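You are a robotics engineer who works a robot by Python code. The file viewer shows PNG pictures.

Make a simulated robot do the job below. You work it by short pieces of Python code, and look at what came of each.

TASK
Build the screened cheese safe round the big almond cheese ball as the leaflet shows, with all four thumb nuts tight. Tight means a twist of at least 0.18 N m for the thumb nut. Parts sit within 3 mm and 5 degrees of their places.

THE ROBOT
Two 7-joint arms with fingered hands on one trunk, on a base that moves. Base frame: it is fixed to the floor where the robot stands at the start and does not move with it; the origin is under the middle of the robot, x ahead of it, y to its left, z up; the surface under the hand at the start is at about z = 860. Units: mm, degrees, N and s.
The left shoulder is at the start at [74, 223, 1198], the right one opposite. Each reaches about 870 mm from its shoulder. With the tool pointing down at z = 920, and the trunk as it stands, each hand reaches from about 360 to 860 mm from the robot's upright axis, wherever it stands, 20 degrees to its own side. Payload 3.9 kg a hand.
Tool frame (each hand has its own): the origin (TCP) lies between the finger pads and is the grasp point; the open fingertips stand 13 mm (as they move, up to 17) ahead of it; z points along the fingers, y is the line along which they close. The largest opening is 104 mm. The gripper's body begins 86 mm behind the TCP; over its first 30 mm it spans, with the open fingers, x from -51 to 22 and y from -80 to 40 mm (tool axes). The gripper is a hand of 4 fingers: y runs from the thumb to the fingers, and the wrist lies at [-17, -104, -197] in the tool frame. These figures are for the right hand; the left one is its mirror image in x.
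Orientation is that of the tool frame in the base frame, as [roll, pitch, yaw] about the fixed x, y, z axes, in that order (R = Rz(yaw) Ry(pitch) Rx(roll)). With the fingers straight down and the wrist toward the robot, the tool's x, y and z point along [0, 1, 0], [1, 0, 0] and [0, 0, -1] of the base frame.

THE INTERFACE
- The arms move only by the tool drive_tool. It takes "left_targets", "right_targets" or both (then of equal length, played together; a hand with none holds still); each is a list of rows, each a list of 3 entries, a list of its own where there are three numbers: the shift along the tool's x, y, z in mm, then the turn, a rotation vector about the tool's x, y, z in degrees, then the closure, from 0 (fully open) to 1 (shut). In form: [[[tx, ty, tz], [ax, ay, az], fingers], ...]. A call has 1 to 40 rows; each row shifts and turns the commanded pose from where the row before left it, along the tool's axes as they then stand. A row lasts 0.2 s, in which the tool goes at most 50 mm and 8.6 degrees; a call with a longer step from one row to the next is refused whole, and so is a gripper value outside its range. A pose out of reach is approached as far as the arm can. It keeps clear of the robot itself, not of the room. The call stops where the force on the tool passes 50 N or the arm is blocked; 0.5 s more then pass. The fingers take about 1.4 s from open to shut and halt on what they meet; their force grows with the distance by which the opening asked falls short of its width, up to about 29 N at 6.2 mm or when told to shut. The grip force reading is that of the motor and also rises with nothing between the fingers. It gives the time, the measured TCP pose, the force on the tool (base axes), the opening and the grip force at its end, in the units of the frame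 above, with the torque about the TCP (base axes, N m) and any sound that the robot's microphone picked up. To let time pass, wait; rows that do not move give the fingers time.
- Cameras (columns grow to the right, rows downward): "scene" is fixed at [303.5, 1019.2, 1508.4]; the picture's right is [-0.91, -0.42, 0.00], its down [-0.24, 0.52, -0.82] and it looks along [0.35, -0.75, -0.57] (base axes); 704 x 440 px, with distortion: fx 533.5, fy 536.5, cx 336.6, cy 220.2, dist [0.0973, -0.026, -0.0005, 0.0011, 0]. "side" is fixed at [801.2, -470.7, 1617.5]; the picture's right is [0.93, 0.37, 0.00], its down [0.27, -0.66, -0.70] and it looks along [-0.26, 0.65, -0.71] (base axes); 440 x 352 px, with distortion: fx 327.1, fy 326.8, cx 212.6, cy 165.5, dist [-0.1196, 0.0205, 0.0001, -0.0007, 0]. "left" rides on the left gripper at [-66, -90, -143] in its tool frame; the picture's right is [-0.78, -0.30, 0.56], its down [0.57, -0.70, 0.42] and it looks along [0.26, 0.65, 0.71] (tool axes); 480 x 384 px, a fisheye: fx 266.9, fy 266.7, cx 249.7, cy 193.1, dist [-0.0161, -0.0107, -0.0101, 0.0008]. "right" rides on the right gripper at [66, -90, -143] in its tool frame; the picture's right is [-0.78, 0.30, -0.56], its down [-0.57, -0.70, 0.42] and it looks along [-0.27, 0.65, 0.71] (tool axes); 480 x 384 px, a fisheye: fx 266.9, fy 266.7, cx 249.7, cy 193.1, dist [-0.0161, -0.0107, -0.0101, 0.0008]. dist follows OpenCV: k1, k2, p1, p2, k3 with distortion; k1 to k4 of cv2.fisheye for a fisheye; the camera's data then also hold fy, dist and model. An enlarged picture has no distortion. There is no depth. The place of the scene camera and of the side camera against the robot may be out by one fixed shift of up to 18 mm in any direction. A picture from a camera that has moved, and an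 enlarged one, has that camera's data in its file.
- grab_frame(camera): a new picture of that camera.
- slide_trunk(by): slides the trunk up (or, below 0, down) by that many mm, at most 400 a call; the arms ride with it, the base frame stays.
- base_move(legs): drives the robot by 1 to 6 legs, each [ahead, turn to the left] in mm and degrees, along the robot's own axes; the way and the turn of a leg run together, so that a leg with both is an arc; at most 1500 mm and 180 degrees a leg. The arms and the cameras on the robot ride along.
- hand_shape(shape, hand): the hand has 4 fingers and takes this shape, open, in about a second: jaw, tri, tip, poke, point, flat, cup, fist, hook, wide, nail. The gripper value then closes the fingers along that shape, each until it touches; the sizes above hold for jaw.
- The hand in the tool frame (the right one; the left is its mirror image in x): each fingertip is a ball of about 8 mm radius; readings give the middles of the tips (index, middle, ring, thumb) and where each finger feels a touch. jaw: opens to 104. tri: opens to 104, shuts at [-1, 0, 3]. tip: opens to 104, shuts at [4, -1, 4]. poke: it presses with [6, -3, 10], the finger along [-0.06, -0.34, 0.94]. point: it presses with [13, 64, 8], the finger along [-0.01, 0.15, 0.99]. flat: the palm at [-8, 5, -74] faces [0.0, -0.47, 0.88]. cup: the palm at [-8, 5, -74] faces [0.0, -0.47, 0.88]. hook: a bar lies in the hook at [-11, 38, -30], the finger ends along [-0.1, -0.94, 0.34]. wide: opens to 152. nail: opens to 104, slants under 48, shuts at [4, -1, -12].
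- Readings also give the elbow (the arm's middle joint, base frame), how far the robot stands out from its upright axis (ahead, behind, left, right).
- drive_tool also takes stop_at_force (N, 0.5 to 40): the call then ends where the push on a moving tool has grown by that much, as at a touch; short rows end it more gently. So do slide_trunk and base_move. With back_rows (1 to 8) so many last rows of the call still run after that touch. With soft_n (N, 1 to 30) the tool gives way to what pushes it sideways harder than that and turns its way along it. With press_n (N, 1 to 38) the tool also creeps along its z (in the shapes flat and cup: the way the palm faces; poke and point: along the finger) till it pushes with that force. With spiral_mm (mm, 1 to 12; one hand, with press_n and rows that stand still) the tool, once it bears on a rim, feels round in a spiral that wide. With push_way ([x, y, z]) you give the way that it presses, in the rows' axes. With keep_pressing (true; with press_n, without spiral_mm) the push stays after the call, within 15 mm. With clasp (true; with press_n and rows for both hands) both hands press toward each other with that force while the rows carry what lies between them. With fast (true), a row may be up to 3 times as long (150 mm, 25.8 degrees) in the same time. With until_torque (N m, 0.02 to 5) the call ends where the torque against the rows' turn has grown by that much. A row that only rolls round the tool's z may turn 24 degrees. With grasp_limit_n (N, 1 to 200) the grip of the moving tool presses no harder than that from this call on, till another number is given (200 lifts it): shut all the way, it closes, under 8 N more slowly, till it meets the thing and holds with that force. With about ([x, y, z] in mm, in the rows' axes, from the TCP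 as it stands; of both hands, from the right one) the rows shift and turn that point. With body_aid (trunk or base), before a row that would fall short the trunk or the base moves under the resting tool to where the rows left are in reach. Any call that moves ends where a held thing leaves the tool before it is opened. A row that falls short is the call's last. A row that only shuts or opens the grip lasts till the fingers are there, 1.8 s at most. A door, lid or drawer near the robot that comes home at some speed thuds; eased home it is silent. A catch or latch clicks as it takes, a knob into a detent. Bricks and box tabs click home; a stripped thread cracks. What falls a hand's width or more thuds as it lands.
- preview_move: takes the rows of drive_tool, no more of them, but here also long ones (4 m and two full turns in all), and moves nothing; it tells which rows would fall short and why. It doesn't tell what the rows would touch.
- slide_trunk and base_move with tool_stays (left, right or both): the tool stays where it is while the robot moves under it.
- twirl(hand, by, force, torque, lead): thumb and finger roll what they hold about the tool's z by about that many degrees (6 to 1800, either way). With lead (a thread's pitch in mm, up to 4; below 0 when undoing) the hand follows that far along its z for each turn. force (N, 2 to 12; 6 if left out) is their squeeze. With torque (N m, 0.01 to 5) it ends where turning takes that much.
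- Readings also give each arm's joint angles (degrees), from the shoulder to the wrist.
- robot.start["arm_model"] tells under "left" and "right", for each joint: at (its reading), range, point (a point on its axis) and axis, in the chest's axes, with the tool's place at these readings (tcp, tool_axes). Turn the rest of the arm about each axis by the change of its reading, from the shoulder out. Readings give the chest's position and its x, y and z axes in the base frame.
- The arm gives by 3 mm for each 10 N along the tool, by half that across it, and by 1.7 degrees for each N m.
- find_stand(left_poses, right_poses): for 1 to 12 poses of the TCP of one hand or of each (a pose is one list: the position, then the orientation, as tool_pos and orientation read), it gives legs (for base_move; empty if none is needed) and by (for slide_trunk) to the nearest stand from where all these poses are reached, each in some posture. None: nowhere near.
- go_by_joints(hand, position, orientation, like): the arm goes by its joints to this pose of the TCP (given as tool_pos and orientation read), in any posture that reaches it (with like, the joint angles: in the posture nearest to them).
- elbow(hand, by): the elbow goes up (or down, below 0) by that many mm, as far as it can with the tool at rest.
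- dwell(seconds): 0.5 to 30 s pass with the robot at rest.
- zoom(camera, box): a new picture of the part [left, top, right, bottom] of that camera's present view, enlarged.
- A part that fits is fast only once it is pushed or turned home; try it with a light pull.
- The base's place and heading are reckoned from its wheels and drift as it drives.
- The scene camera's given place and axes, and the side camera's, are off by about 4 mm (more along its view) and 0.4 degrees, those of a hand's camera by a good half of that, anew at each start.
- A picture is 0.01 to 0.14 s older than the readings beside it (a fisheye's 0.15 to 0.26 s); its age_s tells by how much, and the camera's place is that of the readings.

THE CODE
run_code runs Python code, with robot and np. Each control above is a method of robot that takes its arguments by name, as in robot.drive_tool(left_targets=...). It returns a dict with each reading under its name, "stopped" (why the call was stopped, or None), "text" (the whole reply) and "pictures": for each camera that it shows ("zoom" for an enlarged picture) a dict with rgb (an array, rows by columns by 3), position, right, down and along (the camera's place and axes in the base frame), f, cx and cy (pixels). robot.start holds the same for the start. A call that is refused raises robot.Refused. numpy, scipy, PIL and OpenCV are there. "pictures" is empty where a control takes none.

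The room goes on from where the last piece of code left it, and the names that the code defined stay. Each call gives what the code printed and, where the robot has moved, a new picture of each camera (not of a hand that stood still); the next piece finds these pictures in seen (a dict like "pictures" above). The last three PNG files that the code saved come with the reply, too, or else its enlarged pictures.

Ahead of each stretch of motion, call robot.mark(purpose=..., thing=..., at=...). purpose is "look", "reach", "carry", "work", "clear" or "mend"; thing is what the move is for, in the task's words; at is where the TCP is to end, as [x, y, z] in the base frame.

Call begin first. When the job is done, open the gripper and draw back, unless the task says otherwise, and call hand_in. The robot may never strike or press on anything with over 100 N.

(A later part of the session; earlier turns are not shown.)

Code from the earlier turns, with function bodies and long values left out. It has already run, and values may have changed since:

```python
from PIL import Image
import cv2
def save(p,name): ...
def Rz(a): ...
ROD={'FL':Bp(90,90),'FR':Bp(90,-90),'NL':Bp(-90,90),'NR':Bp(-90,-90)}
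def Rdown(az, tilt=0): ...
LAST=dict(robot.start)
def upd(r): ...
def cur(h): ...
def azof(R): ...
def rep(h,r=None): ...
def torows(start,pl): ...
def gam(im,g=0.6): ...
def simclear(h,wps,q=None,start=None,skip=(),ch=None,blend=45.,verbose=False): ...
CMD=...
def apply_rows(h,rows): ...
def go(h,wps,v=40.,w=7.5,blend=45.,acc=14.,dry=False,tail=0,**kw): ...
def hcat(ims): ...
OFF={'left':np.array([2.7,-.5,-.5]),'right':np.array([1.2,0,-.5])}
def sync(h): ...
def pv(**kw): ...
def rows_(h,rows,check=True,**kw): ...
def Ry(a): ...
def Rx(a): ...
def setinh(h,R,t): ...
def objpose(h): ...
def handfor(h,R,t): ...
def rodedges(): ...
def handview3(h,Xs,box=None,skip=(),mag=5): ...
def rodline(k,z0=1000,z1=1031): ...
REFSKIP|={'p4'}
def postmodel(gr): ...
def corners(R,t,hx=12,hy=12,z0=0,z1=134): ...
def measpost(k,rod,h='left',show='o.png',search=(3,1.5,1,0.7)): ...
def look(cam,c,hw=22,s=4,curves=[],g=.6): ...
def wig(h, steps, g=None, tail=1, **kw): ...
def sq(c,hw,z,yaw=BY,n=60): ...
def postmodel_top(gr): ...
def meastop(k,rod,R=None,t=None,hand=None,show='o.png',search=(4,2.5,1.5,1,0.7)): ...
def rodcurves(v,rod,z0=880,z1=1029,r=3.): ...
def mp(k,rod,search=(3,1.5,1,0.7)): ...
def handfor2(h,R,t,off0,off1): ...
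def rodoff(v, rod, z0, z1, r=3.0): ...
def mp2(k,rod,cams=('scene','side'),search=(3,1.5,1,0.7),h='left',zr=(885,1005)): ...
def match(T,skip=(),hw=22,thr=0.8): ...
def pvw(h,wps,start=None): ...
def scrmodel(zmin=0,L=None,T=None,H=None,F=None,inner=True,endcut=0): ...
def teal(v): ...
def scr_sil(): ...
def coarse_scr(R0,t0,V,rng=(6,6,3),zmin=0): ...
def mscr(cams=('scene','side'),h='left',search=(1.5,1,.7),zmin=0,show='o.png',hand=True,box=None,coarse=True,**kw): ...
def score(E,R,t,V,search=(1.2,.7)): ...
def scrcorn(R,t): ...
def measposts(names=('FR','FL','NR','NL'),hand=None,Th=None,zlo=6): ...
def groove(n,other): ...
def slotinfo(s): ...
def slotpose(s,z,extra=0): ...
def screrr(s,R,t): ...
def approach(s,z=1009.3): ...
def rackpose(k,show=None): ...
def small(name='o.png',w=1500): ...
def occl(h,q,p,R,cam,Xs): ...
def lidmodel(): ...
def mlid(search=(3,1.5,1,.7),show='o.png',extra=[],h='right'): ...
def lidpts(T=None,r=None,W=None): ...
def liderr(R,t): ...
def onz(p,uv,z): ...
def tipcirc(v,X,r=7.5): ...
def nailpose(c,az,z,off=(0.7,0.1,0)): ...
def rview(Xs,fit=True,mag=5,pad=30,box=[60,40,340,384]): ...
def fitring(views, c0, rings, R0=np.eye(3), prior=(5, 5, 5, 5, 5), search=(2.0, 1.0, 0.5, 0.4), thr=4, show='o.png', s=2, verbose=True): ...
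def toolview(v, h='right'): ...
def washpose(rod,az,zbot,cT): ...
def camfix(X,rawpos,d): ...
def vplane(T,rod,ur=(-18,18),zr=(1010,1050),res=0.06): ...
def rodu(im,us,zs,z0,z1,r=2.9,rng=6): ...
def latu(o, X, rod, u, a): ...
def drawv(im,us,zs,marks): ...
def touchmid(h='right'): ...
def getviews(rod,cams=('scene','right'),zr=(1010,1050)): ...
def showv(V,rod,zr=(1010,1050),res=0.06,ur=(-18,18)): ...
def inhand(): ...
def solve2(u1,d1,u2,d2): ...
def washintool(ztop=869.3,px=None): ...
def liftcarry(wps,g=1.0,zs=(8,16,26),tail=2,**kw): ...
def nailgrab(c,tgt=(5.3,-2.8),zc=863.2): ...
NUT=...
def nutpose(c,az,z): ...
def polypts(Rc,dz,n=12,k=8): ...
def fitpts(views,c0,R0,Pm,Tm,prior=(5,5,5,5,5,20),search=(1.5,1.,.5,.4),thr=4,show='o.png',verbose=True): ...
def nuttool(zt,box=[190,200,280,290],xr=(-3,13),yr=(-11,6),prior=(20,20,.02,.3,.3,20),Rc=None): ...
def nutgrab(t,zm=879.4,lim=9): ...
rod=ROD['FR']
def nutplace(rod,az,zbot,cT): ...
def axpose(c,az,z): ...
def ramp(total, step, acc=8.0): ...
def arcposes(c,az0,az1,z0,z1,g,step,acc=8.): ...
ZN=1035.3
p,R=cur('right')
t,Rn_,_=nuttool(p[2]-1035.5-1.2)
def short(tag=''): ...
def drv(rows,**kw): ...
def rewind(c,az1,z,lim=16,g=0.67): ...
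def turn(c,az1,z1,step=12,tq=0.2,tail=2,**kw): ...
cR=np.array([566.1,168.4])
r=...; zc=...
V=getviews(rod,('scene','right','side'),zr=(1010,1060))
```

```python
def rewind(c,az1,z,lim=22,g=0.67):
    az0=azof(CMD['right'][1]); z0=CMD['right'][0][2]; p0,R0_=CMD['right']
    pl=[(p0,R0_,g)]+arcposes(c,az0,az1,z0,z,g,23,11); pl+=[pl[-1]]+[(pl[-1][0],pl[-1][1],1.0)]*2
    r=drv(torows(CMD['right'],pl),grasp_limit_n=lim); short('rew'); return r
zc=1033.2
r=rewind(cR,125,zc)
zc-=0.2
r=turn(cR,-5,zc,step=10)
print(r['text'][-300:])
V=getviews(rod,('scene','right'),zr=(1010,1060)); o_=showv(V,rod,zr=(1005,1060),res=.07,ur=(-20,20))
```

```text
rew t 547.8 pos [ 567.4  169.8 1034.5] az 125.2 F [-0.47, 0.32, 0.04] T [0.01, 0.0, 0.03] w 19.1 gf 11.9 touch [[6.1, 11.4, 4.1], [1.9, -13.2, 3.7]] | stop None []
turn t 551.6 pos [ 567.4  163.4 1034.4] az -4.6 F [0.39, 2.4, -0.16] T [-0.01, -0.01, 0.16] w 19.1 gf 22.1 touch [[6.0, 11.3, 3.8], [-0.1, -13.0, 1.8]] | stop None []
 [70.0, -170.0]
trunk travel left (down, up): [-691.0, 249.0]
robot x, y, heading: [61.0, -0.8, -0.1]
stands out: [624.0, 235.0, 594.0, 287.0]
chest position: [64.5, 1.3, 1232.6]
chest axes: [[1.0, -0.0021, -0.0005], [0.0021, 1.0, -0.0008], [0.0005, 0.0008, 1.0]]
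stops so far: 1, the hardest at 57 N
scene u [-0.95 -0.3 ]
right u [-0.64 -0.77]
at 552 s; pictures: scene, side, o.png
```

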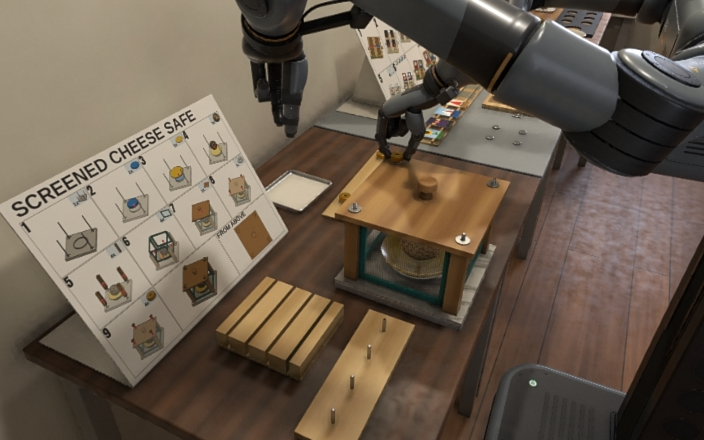

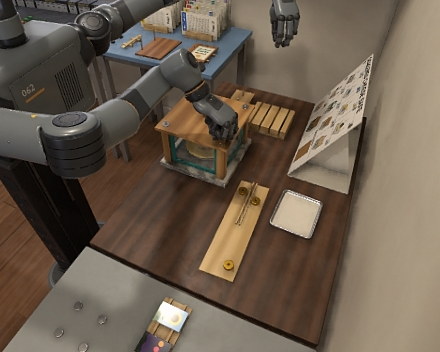

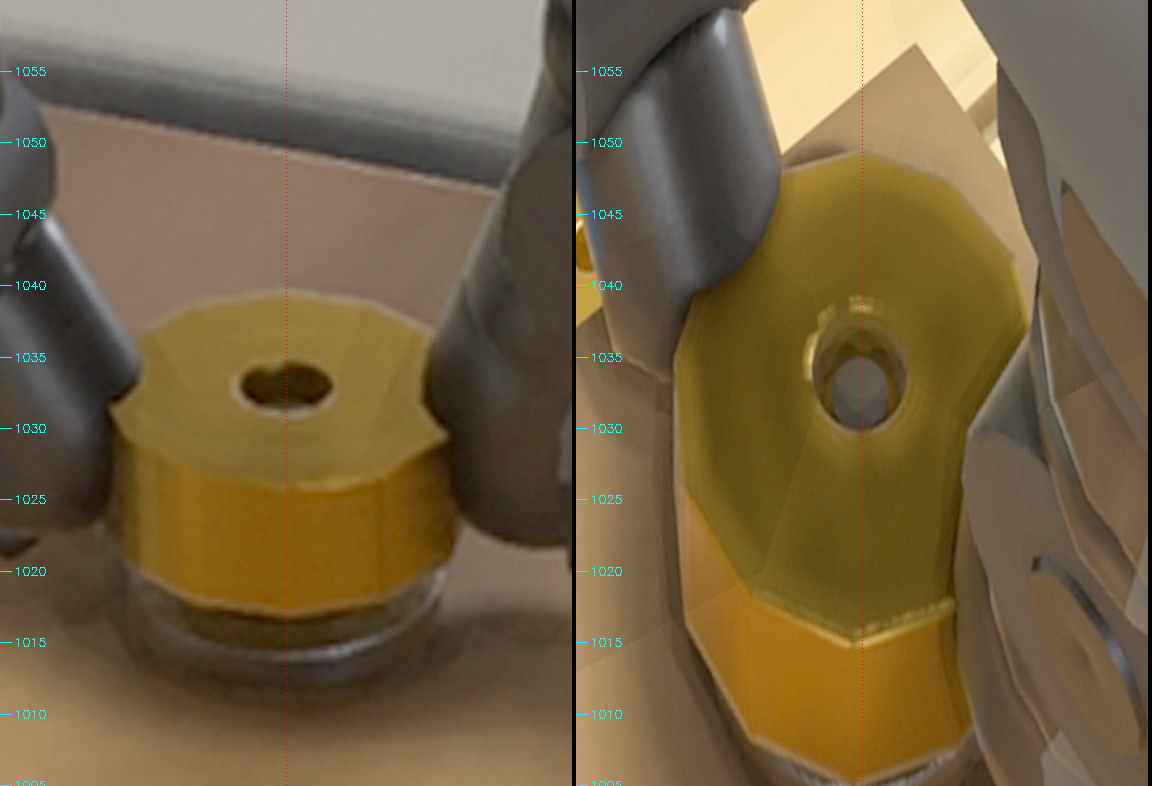

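```python
r=turn(cR,-45,zc-0.05,step=3,tq=0.12,tail=0)
print(r['stopped'])
def tqmean(n=6):
    ts=[]
    for i in range(n):
        ts.append(robot.grab_frame(camera='side').get('right_torque'))
    return ts
print(tqmean(2))
```

```text
turn t 555.3 pos [ 562.6  160.4 1033.9] az -44.4 F None T [-0.04, -0.04, 0.2] w 18.7 gf 21.4 touch [[6.2, 9.4, 3.0], [1.1, -13.9, 1.1]] | stop None []
None
[None, None]
at 555 s; pictures: scene, right, side
```

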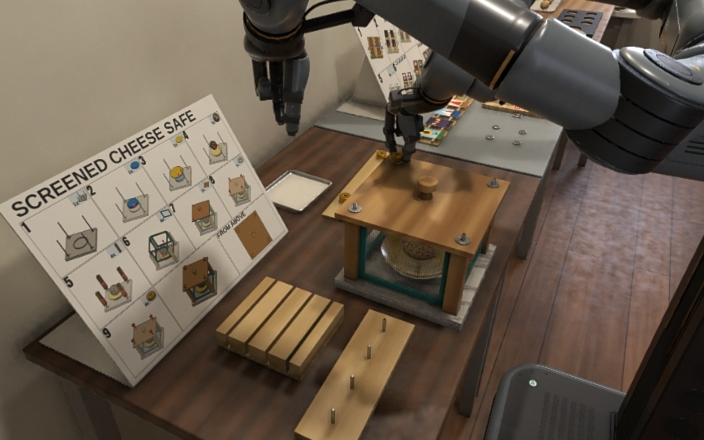

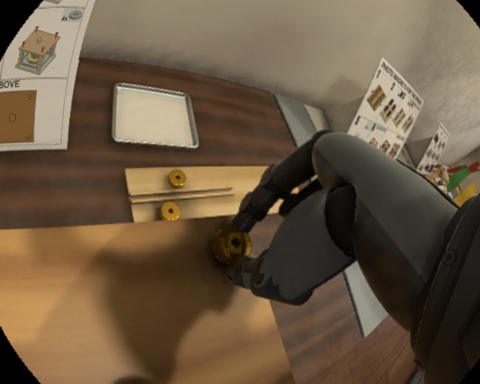

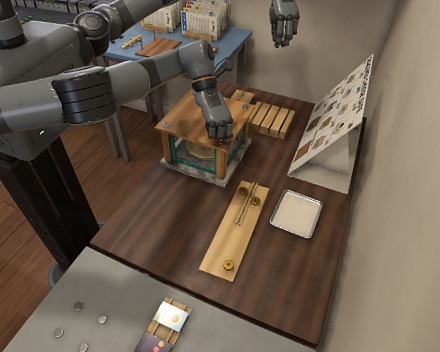

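```python
rep('right'); print(CMD['right'][0]); print(LAST['chest axes'])
V=getviews(rod,('scene','right','side'),zr=(1010,1060)); o_=showv(V,rod,zr=(1005,1060),res=.07,ur=(-20,20))
```

```text
right t 555.3 pos [ 562.6  160.4 1033.9] az -44.40 zax [-0.21 -0.5 ] F [-4.6, -8.2, 0.4] T [-0.04, -0.04, 0.2] w 18.7 gf 21.4 stop None
   q [106.1, 6.8, -89.9, 84.7, 81.2, -100.9, 140.9] el [423.3, -113.2, 1310.1] chest [63.7, -1.6, 1233.2] tips [[7.7, 13.5, 3.4], [-10.9, -2.6, -57.0], [-29.9, -3.8, -64.3], [-2.9, -16.8, 1.7]]
   > right_touch: [[6.2, 9.4, 3.0], -, -, [1.1, -13.9, 1.1]]
   > right joints allow a turn about the tool's z of: [30.0, -210.0]
   > stops so far: 1, the hardest at 57 N
[ 563.63  165.36 1032.95]
[[1.0, -0.0022, 0.0005], [0.0022, 1.0, 0.0013], [-0.0005, -0.0013, 1.0]]
scene u [-0.95 -0.3 ]
right u [-0.98 -0.21]
side u [0.94 0.34]
at 555 s; pictures: o.png
```

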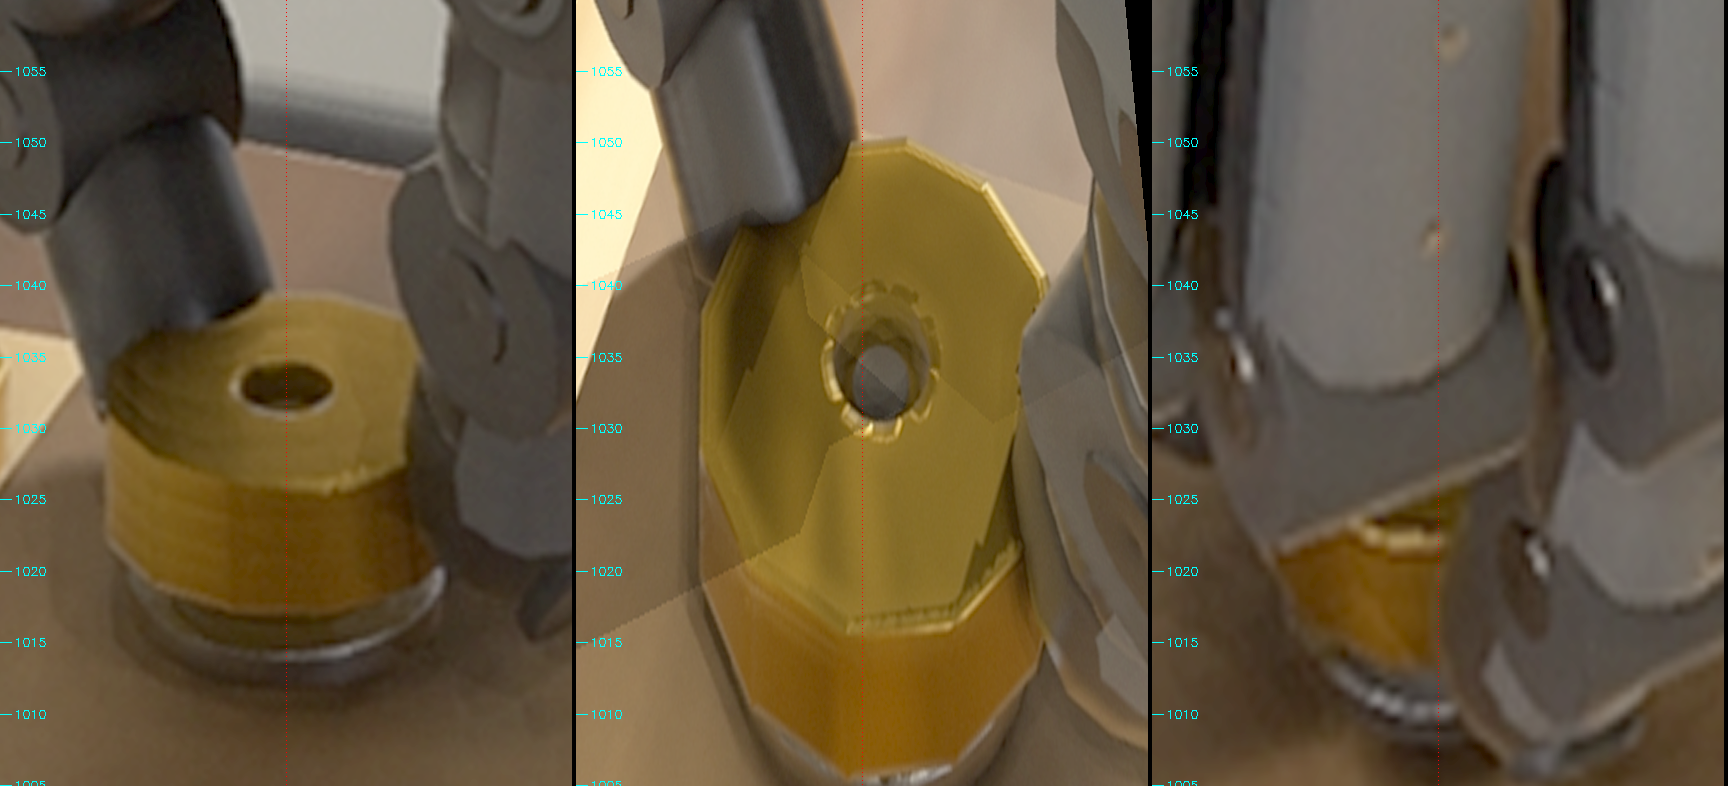

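```python
zc=1032.4; cR=np.array([566.3,168.6])
r=rewind(cR,55,zc,lim=200); print(LAST['right_fingertips'])
def nutyaw(rod,ztop=1033.0,cams=('scene',)):
    V=getviews(rod,cams,zr=(1015,1045)); Pm,Tm=polypts(12.75,0); best=None
    for yaw in range(0,30,5):
        t,R,n=fitpts(list(V.values()),[rod[0],rod[1],ztop],Rz(yaw),Pm,Tm,prior=(.3,.3,.5,.1,.1,10),search=(.6,.4),show=None,verbose=False)
        if best is None or n>best[0]: best=(n,t,np.degrees(np.arctan2(R[1,0],R[0,0]))%30)
    return best
print(nutyaw(rod))
```

```text
rew t 560.0 pos [ 570.9  165.7 1034.7] az 54.9 F [-0.53, 0.98, 0.02] T [0.03, 0.0, -0.15] w 14.7 gf 28.6 touch [[8.0, 10.8, 4.2], [-1.4, -13.3, 2.0]] | stop None []
[[7.6, 15.3, 4.4], [-11.1, -3.7, -53.8], [-30.4, -5.8, -62.4], [-1.8, -18.2, 2.2]]
(47, array([ 567.64,  168.4 , 1032.76]), np.float64(6.484505739767917))
at 560 s; pictures: scene, right, side, 2865_zoom.png
```

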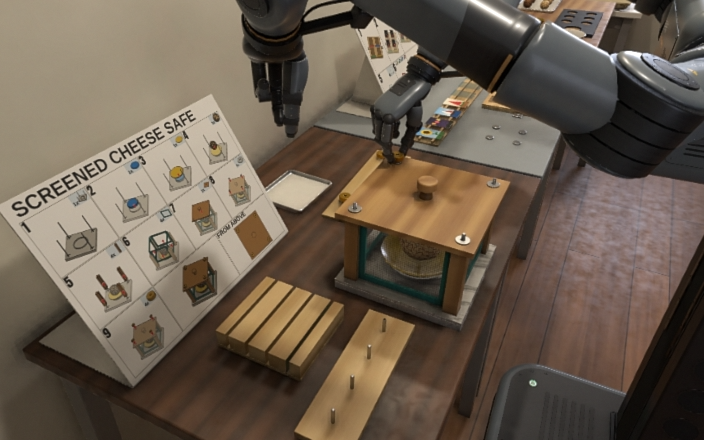

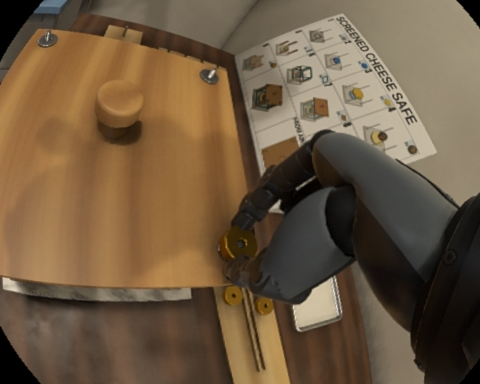

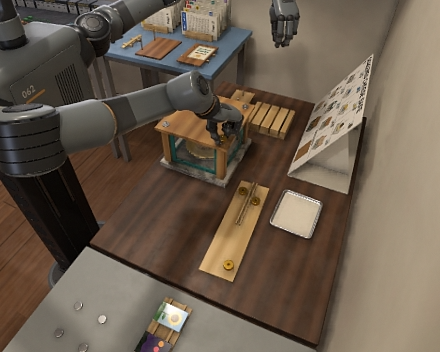

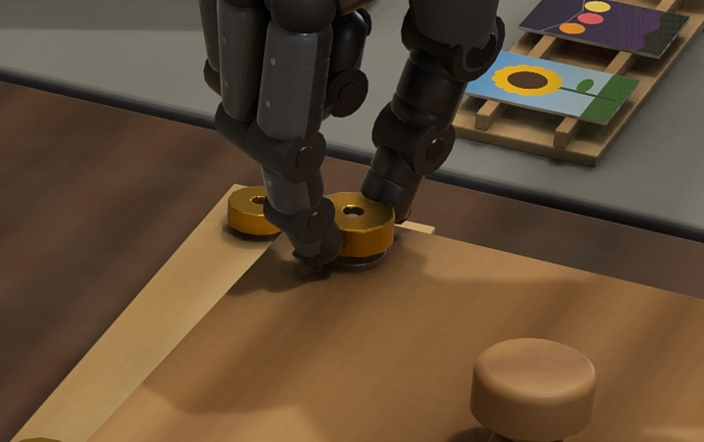

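```python
r=turn(cR,25,zc,step=3,tq=0.42,tail=0)
rep('right'); print(nutyaw(rod))
```

```text
turn t 563.1 pos [ 568.8  165.6 1034.9] az 25.5 F None T [0.06, -0.02, 0.27] w 13.4 gf 28.6 touch [[5.8, 10.1, 4.5], [-1.6, -11.9, 2.4]] | stop None []
right t 563.1 pos [ 568.8  165.6 1034.9] az 25.50 zax [-0.09  0.18] F [-0.1, 3.0, -0.7] T [0.06, -0.02, 0.27] w 13.4 gf 28.6 stop None
   q [101.8, 29.9, -95.0, 108.8, 57.7, -59.7, 88.9] el [437.4, -233.0, 1324.0] chest [63.1, 1.1, 1234.4] tips [[7.8, 13.9, 3.9], [-11.0, -1.9, -56.8], [-29.9, -4.3, -65.5], [-4.0, -16.7, 2.2]]
   > right_touch: [[5.8, 10.1, 4.5], -, -, [-1.6, -11.9, 2.4]]
   > right joints allow a turn about the tool's z of: [100.0, -140.0]
   > stops so far: 1, the hardest at 57 N
(62, array([ 566.94,  168.32, 1032.79]), np.float64(25.942803972073232))
at 563 s; pictures: scene, right, side, 2869_zoom.png
```

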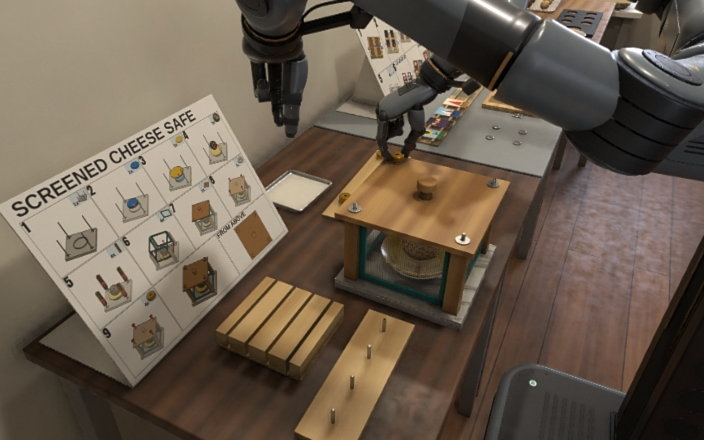

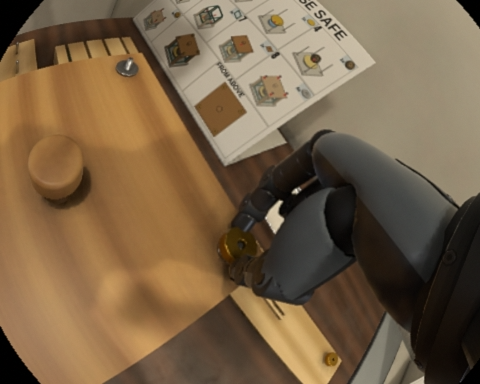

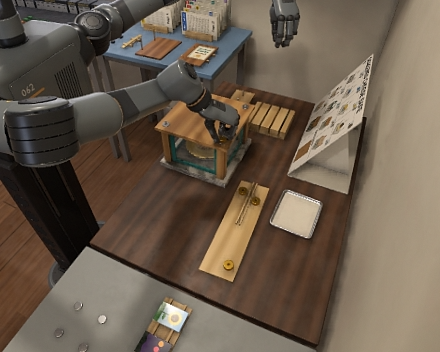

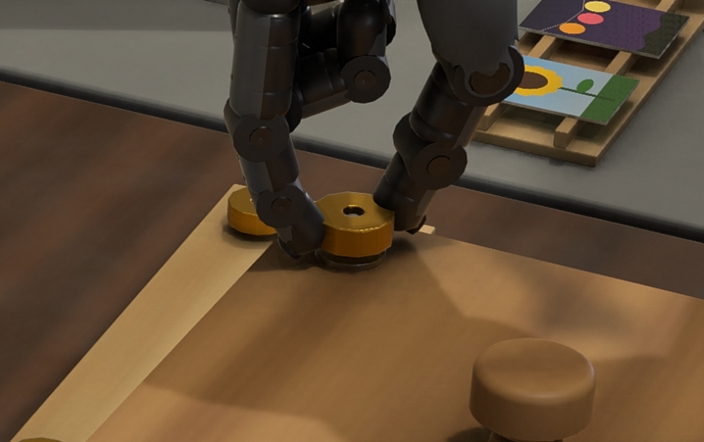

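```python
r=upd(robot.dwell(seconds=0.5)); print(LAST['right_torque'],LAST['right_mean force'])
p0,R0_=CMD['right']
pn,Rn=nutpose(NUT['n2'],74,897); print(pn)
wps=[(p0+[0,0,34],R0_,0.63),(np.array([655,125,1062.]),Rdown(55),0.63),(pn+[4,-2,110],Rn,0.63),(pn,Rn,0.63)]
simclear('right',wps+[(pn-[0,0,16],Rn,0.63)],skip=('rodFR',)); go('right',wps,v=36,blend=25,dry=True)
```

```text
[0.06, -0.01, 0.22] [0.65, 1.55, 0.12]
[651.05 138.28 897.  ]
 clear [(41, 'lid', 'palm2', [651.0, 138.0, 908.0]), (53, 'post4', 'palm2', [651.0, 138.0, 888.0]), (117, 'knob', 'thumb', [569.0, 165.0, 1044.0])] 
  end q [ 81.  23. -92.  75.  94. -32.  -9.] el [ 440. -229. 1205.] margins [66. 46. 53. 35. 65. 54. 84.]
13 rows; every row is in reach
at 564 s; pictures: scene, side
```

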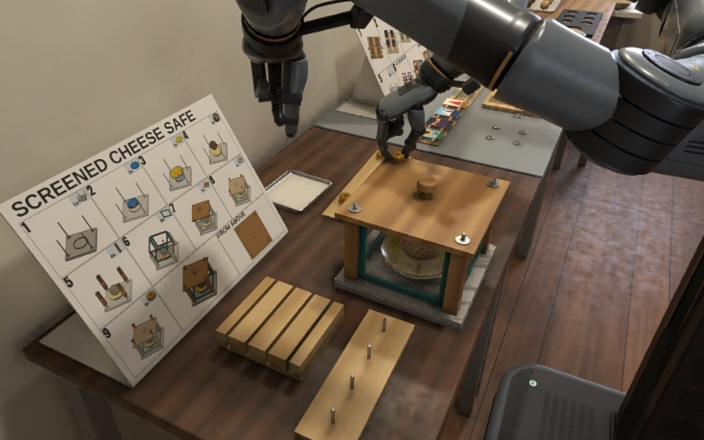

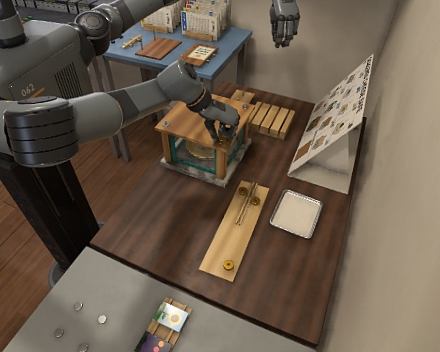

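```python
r=turn(cR,15,zc,step=3,tq=0.1,tail=0)
print(nutyaw(rod)); 
r=upd(robot.dwell(seconds=0.5)); print(LAST['right_torque'],LAST['right_mean force'])
```

```text
turn t 564.8 pos [ 568.7  165.4 1034.7] az 15.7 F None T [0.06, -0.05, 0.36] w 13.2 gf 28.9 touch [[6.3, 11.3, 4.1], [1.7, -12.9, 2.2]] | stop None []
(71, array([ 567.22,  168.37, 1032.64]), np.float64(0.13001123811789433))
[0.02, -0.04, 0.35] [1.89, 0.05, 1.16]
at 565 s; pictures: scene, right, side, 2876_zoom.png
```

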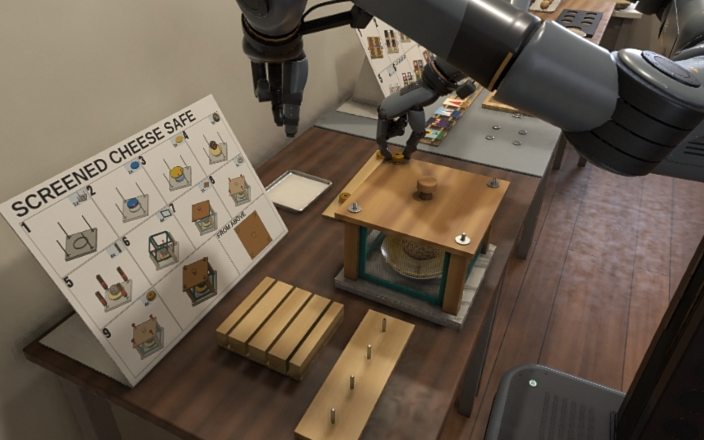

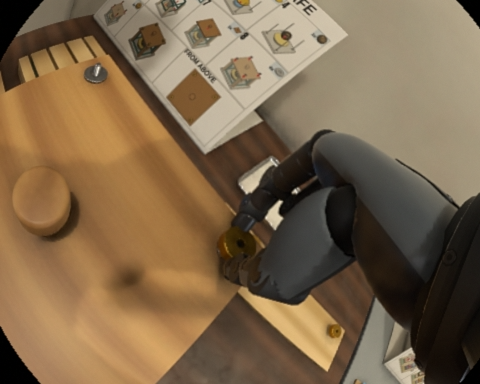

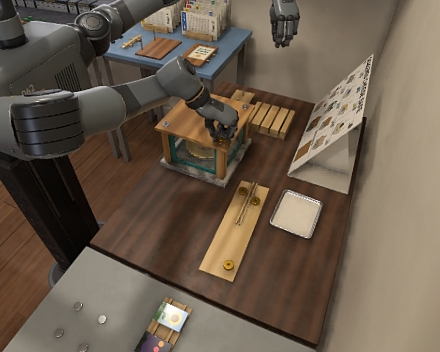

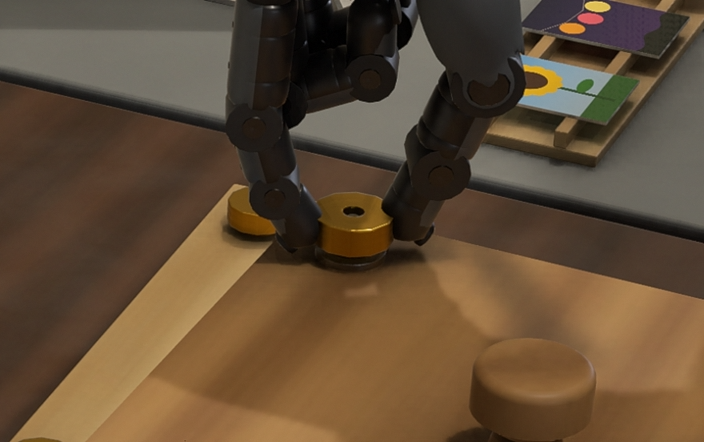

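```python
import glob,os
ims=[]
for n in('2865_zoom.png','2869_zoom.png','2876_zoom.png'):
    f=glob.glob('**/'+n,recursive=True) or glob.glob('/workdir/**/'+n,recursive=True); im=np.array(Image.open(f[0]).convert('RGB'))[180:280,300:410]
    ims.append(cv2.resize(gam(im,.55),None,fx=5.5,fy=5.5,interpolation=cv2.INTER_CUBIC))
save(hcat(ims),'o.png')
```

```text
at 565 s; pictures: o.png
```

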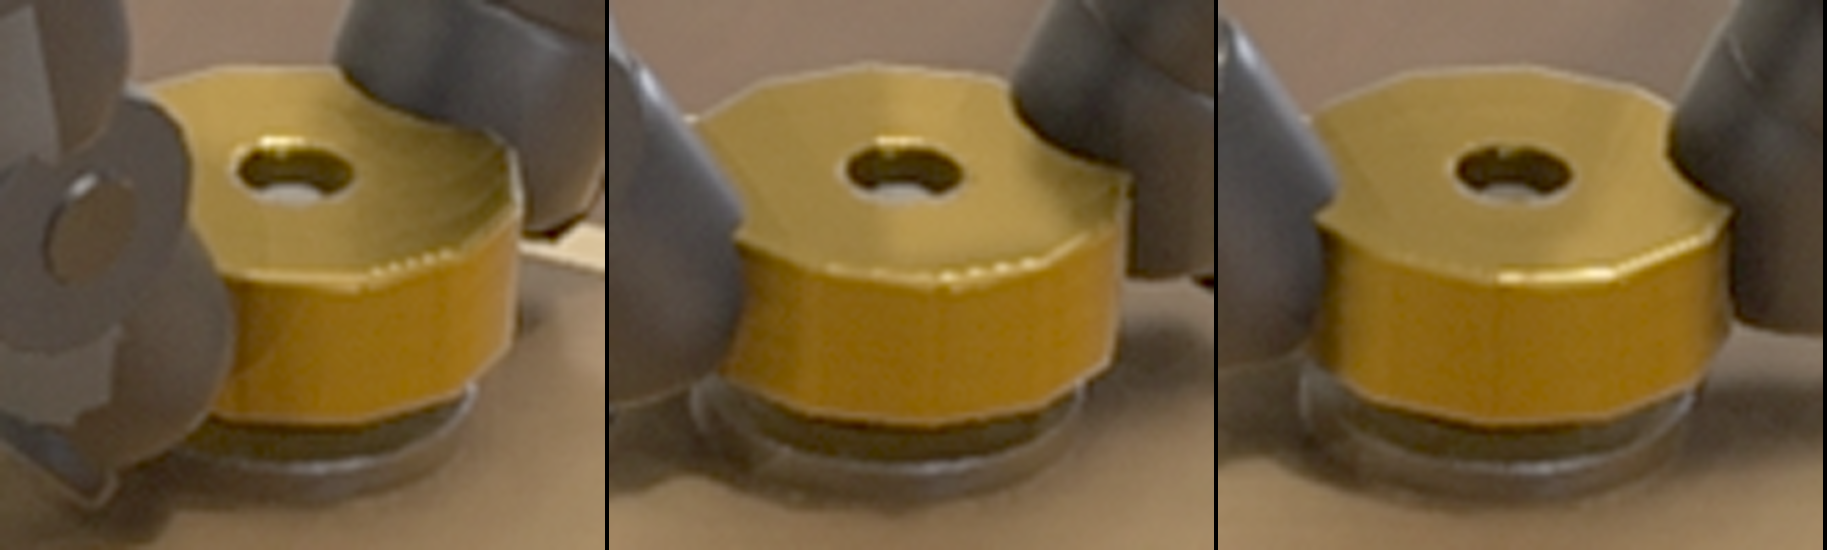

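```python
p0,R0_=CMD['right']
wps=[(p0+[0,0,34],R0_,0.63),(np.array([655,125,1062.]),Rdown(52),0.63),(pn+[4,-2,110],Rn,0.63),(pn,Rn,0.63)]
robot.mark(purpose='clear',thing='thumb nut',at=(p0+[0,0,34]).round().tolist())
r=drv([[[0,0,0],[0,0,0],0.63]])
robot.mark(purpose='reach',thing='thumb nut',at=[651,138,881])
r=go('right',wps,v=36,blend=25,tail=2)
p,R=cur('right'); zt=p[2]+OFF['right'][2]-880.2-0.7
t,Rn_,_=nuttool(zt); t2,_,_=nuttool(zt,prior=(20,20,20,.3,.3,20))
```

```text
right t 570.5 pos [651.8 137.8 899.3] az 74.00 zax [-0. -0.] F [0.0, 0.8, -0.4] T [0.02, 0.02, -0.01] w 40.2 gf 0.1 stop None
   q [80.8, 23.3, -90.4, 76.4, 92.7, -33.5, -8.3] el [442.3, -235.4, 1214.1] chest [63.2, 1.3, 1244.7] tips [[8.6, 25.8, 4.2], [-11.0, -2.3, -46.1], [-29.3, -7.2, -54.1], [-0.3, -27.7, 2.8]]
   > left_mean force: [-0.17, 0.17, 0.1]
   > right_mean force: [-0.32, 0.09, 0.24]
   > right joints allow a turn about the tool's z of: [0.0, -40.0]
   > stops so far: 1, the hardest at 57 N
   cmd [651.05 138.28 897.  ] meas-cmd [ 0.75 -0.48  2.3 ]
centre [ 5.37 -0.8  17.9 ] axis(deg) [ 4.35 -1.11] yaw 0.5 inl [(74, 95)]
centre [ 5.47 -0.99 17.46] axis(deg) [ 3.64 -1.36] yaw 0.6 inl [(79, 96)]
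at 570 s; pictures: scene, right, side, o.png
```

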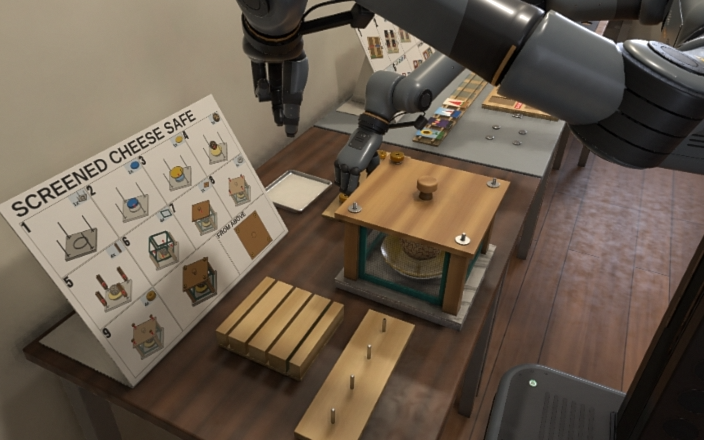

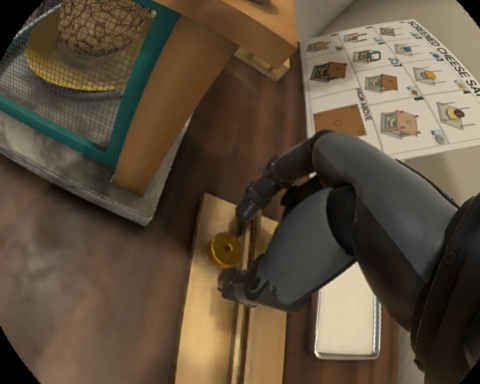

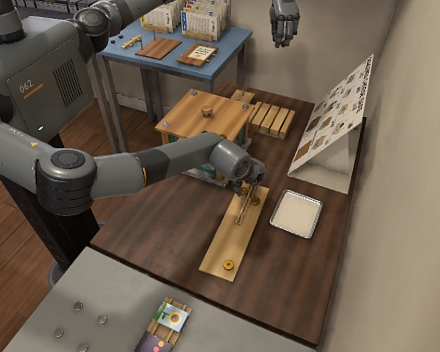

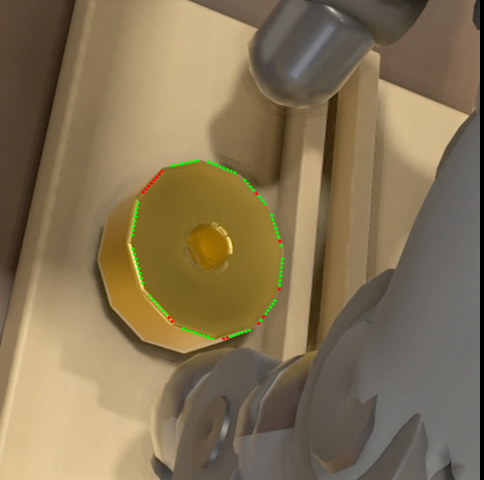

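```python
def nutgrab(t,lim=10):
    p,R=CMD['right']; d=R@np.array([t[0]-0.4-3.9,t[1]+1.6+0.7,0]); d[2]=-(t[2]-0.9); print('d',d)
    r=wig('right',[(d*[.7,.7,.27],[0,0,0]),(d*[.3,.3,.3],[0,0,0]),(d*[0,0,.27],[0,0,0]),(d*[0,0,.16],[0,0,0])],tail=0,stop_at_force=4)
    if r['stopped']: return r
    r=drv([[[0,0,0],[0,0,0],1.0]]*3,grasp_limit_n=lim); short('grab'); return r
r=nutgrab([5.4,-0.9,17.7]); REFSKIP.add('n2')
t,Rn_,_=nuttool(0.5,prior=(20,20,.02,8,8,20))
```

```text
d [ -0.67   1.65 -16.8 ]
right t 571.7 pos [650.7 138.6 882.3] az 74.00 zax [-0. -0.] F [-0.2, -0.2, -0.5] T [-0.02, 0.01, -0.01] w 40.2 gf 0.0 stop None
   q [79.2, 21.9, -90.8, 74.6, 92.0, -32.6, -9.0] el [436.8, -228.5, 1209.1] chest [63.2, 1.3, 1244.7] tips [[8.6, 25.8, 4.2], [-11.0, -2.3, -46.1], [-29.3, -7.2, -54.1], [-0.3, -27.7, 2.8]]
   > right joints allow a turn about the tool's z of: [0.0, -40.0]
   > stops so far: 1, the hardest at 57 N
   cmd [650.38 139.93 880.2 ] meas-cmd [ 0.32 -1.33  2.1 ]
grab t 573.6 pos [650.6 138.6 882.6] az 74.0 F [-0.01, -0.07, 0.23] T [0.0, 0.03, -0.02] w 20.1 gf 9.8 touch [[6.3, 11.2, 4.2], [0.9, -13.3, 3.7]] | stop None []
centre [ 3.41 -0.41  0.5 ] axis(deg) [ 1.48 -1.83] yaw -1.0 inl [(68, 78)]
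at 574 s; pictures: scene, right, side, o.png
```

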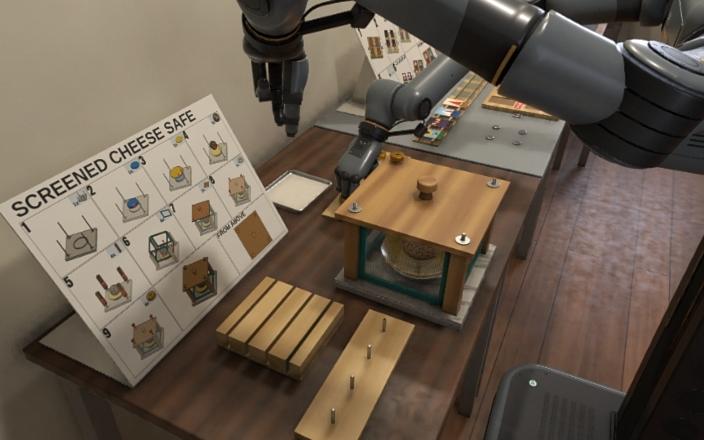

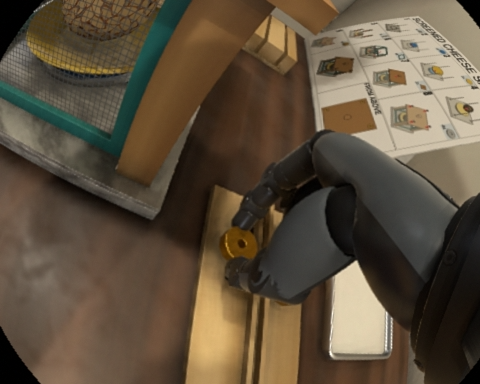

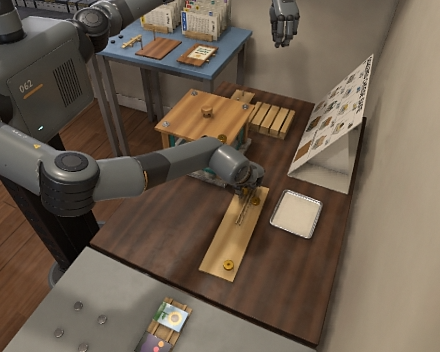

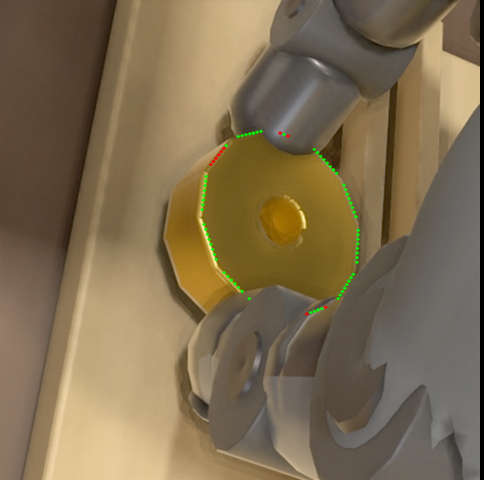

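```python
def pvl(wps):
    t=robot.preview_move(left_targets=torows(CMD['left'],wps))['text'].split('\n')[0]; return t[:170]
for k in('FL','NL'):
    for az0 in(-55,):
        for az in(-150,-130,-110,-90,-30,0,20,40,60):
            P0=np.r_[ROD[k][:2],1036.]
            mids=[(P0,Rdown(az0+(az-az0)*s),0.66) for s in(.5,1)]
            print(k,az,pvl([(P0+[0,0,60],Rdown(az0),0.66),(P0,Rdown(az0),0.66)]+mids))
```

```text
FL -150 every row is in reach
FL -130 every row is in reach
FL -110 every row is in reach
FL -90 every row is in reach
FL -30 every row is in reach
FL 0 every row is in reach
FL 20 every row is in reach
FL 40 every row is in reach
FL 60 every row is in reach
NL -150 every row is in reach
NL -130 every row is in reach
NL -110 every row is in reach
NL -90 every row is in reach
NL -30 left hand would fall short: row 4 (row 4: joint 2, 4 at its end (1 is at the shoulder); short by 1.0 mm and 9.0 degrees; another posture of the arm reaches the last pose;
NL 0 left hand would fall short: row 3, 4 (row 3: joint 2, 4 at its end (1 is at the shoulder); short by 1.0 mm and 12.0 degrees; another posture of the arm reaches the last p
NL 20 left hand would fall short: row 3, 4 (row 3: joint 2, 4 at its end (1 is at the shoulder); short by 1.0 mm and 22.0 degrees; another posture of the arm reaches the last p
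NL 40 left hand would fall short: row 3, 4 (row 3: joint 2, 4 at its end (1 is at the shoulder); short by 1.0 mm and 32.0 degrees; the last pose is in reach with the trunk move
NL 60 left hand would fall short: row 3, 4 (row 3: joint 2, 4 at its end (1 is at the shoulder); short by 2.0 mm and 41.0 degrees; another posture of the arm reaches the last p
at 574 s; pictures: scene, side
```

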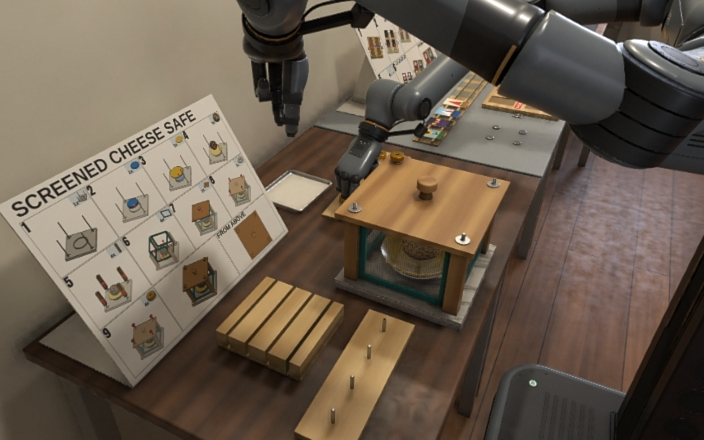

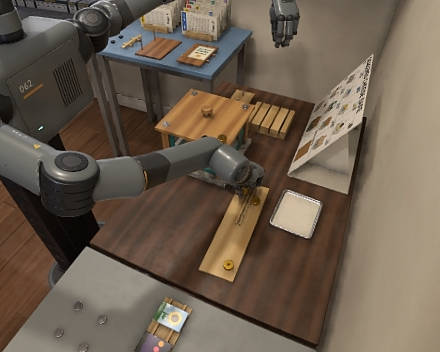

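```python
cT=np.array([3.7,-0.4,0.5]); rod=ROD['NL']
pe,Re=nutplace(rod,52,1039,cT); print(pe)
wps=[(np.array([652,136,1040.]),Rdown(70),1.0),(np.array([590,200,1102.]),Rdown(62),1.0),(np.array([450,312,1102.]),Rdown(54),1.0),(pe+[0,0,30],Re,1.0),(pe,Re,1.0)]
simclear('right',[(CMD['right'][0]+[0,0,26],CMD['right'][1],1.0)]+wps)
robot.mark(purpose='carry',thing='thumb nut',at=pe.round().tolist())
r=liftcarry(wps,zs=(5,14,28))
V=getviews(rod,('scene','right','side'),zr=(1010,1065)); o_=showv(V,rod,zr=(1005,1065),res=.07,ur=(-20,20))
```

```text
[ 398.83  355.51 1054.  ]
 clear [(40, 'lid', 'palm2', [650.0, 140.0, 915.0]), (53, 'post4', 'palm2', [651.0, 139.0, 892.0]), (66, 'rodFR', 'palm2', [651.0, 139.0, 892.0])] 
  end q [113.   0. -89.  94.  66. -53.  80.] el [ 398.  -74. 1340.] margins [55. 23. 57. 44. 70. 60. 92.]
right t 578.3 pos [ 397.6  353.8 1055.6] az 52.30 zax [0.12 0.16] F [-0.5, 1.0, -1.1] T [0.01, -0.01, -0.02] w 19.6 gf 9.9 stop None
   q [113.5, 0.6, -88.7, 94.6, 65.3, -53.2, 80.2] el [397.3, -77.5, 1342.6] chest [63.1, 1.4, 1244.9] tips [[7.8, 16.3, 3.8], [-10.9, -3.0, -57.8], [-29.7, -5.3, -64.3], [-0.3, -17.4, 2.5]]
   > left_mean force: [-0.08, 0.06, 0.1]
   > right_mean force: [-0.23, 0.08, -0.89]
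   > right_touch: [[6.0, 11.5, 3.5], -, -, [1.9, -13.3, 2.7]]
   > right joints allow a turn about the tool's z of: [0.0, -80.0]
   > stops so far: 1, the hardest at 57 N
   cmd [ 398.83  355.51 1054.  ] meas-cmd [-1.23 -1.71  1.6 ]
scene u [-0.99 -0.14]
right u [ 0.32 -0.95]
side u [0.9  0.44]
at 578 s; pictures: scene, right, side, o.png
```

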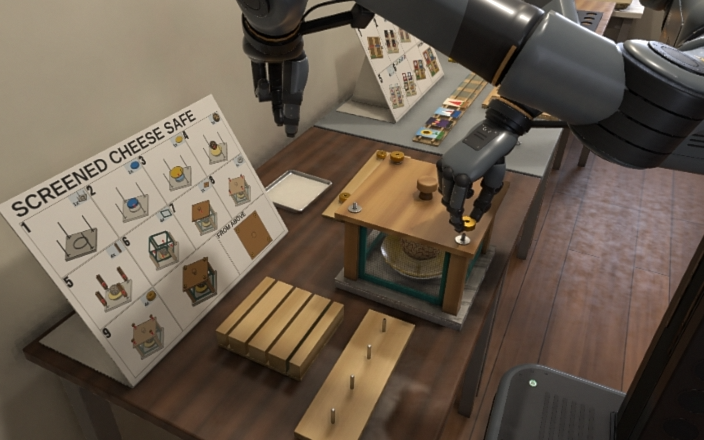

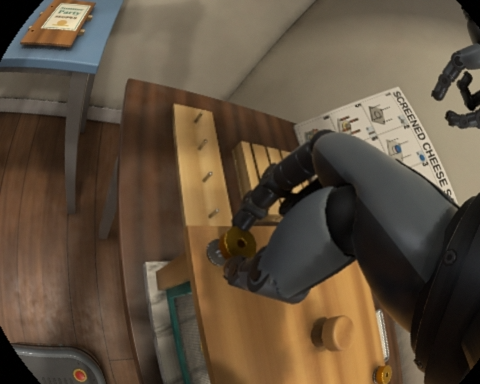

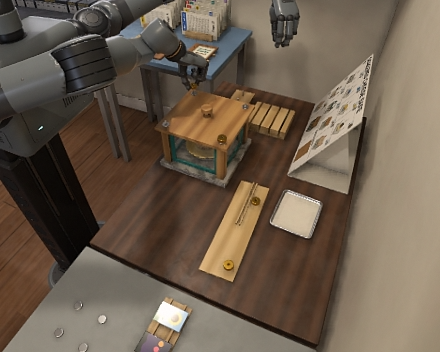

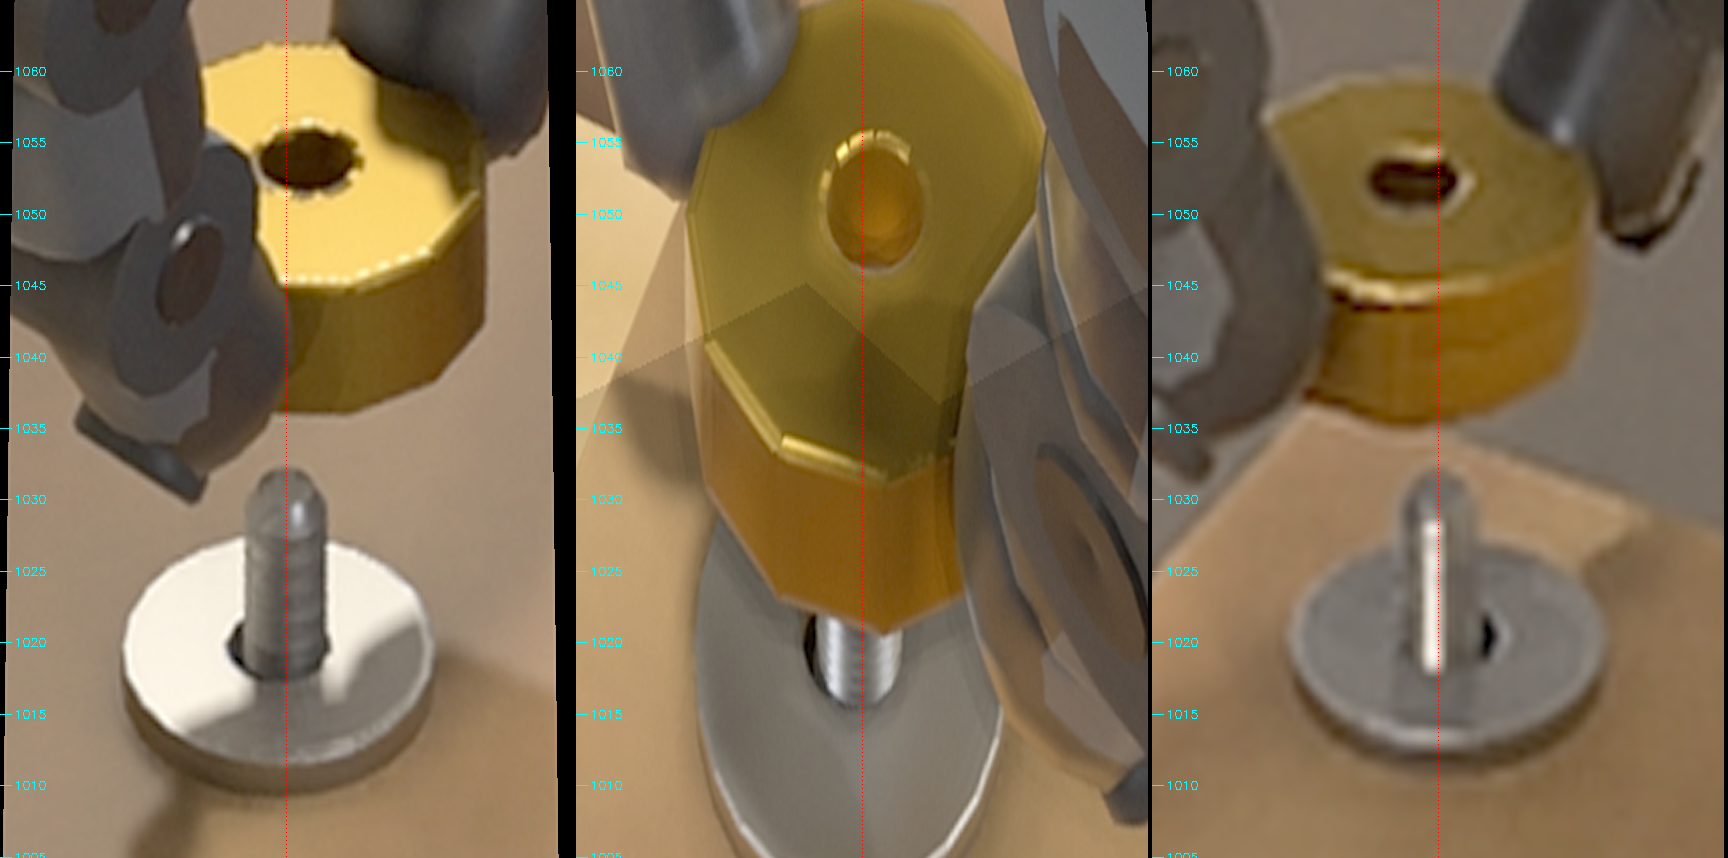

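```python
r=wig('right',[([0.8,0.9,-3.5],[0,0,0]),([0.3,0.4,-3.5],[0,0,0])],tail=2)
V=getviews(rod,('scene','right','side'),zr=(1010,1060)); o_=showv(V,rod,zr=(1005,1060),res=.07,ur=(-20,20))
```

```text
right t 579.2 pos [ 400.1  355.3 1050.2] az 52.30 zax [0.12 0.16] F [-1.2, -1.0, -1.0] T [-0.01, -0.02, 0.0] w 19.6 gf 9.6 stop None
   q [112.9, -0.2, -89.4, 93.7, 64.7, -52.8, 80.2] el [397.6, -77.7, 1340.0] chest [63.1, 1.3, 1244.9] tips [[7.8, 16.3, 3.8], [-10.9, -3.0, -57.8], [-29.7, -5.3, -64.3], [-0.3, -17.4, 2.5]]
   > left_mean force: [-0.42, 0.19, 0.35]
   > right_mean force: [0.11, -0.09, -0.19]
   > right_touch: [[5.9, 10.4, 4.3], -, -, [2.2, -13.0, 2.8]]
   > right joints allow a turn about the tool's z of: [0.0, -70.0]
   > stops so far: 1, the hardest at 57 N
   cmd [ 399.93  356.81 1047.  ] meas-cmd [ 0.17 -1.51  3.2 ]
scene u [-0.99 -0.14]
right u [ 0.3  -0.95]
side u [0.9  0.44]
at 579 s; pictures: scene, right, side, o.png
```

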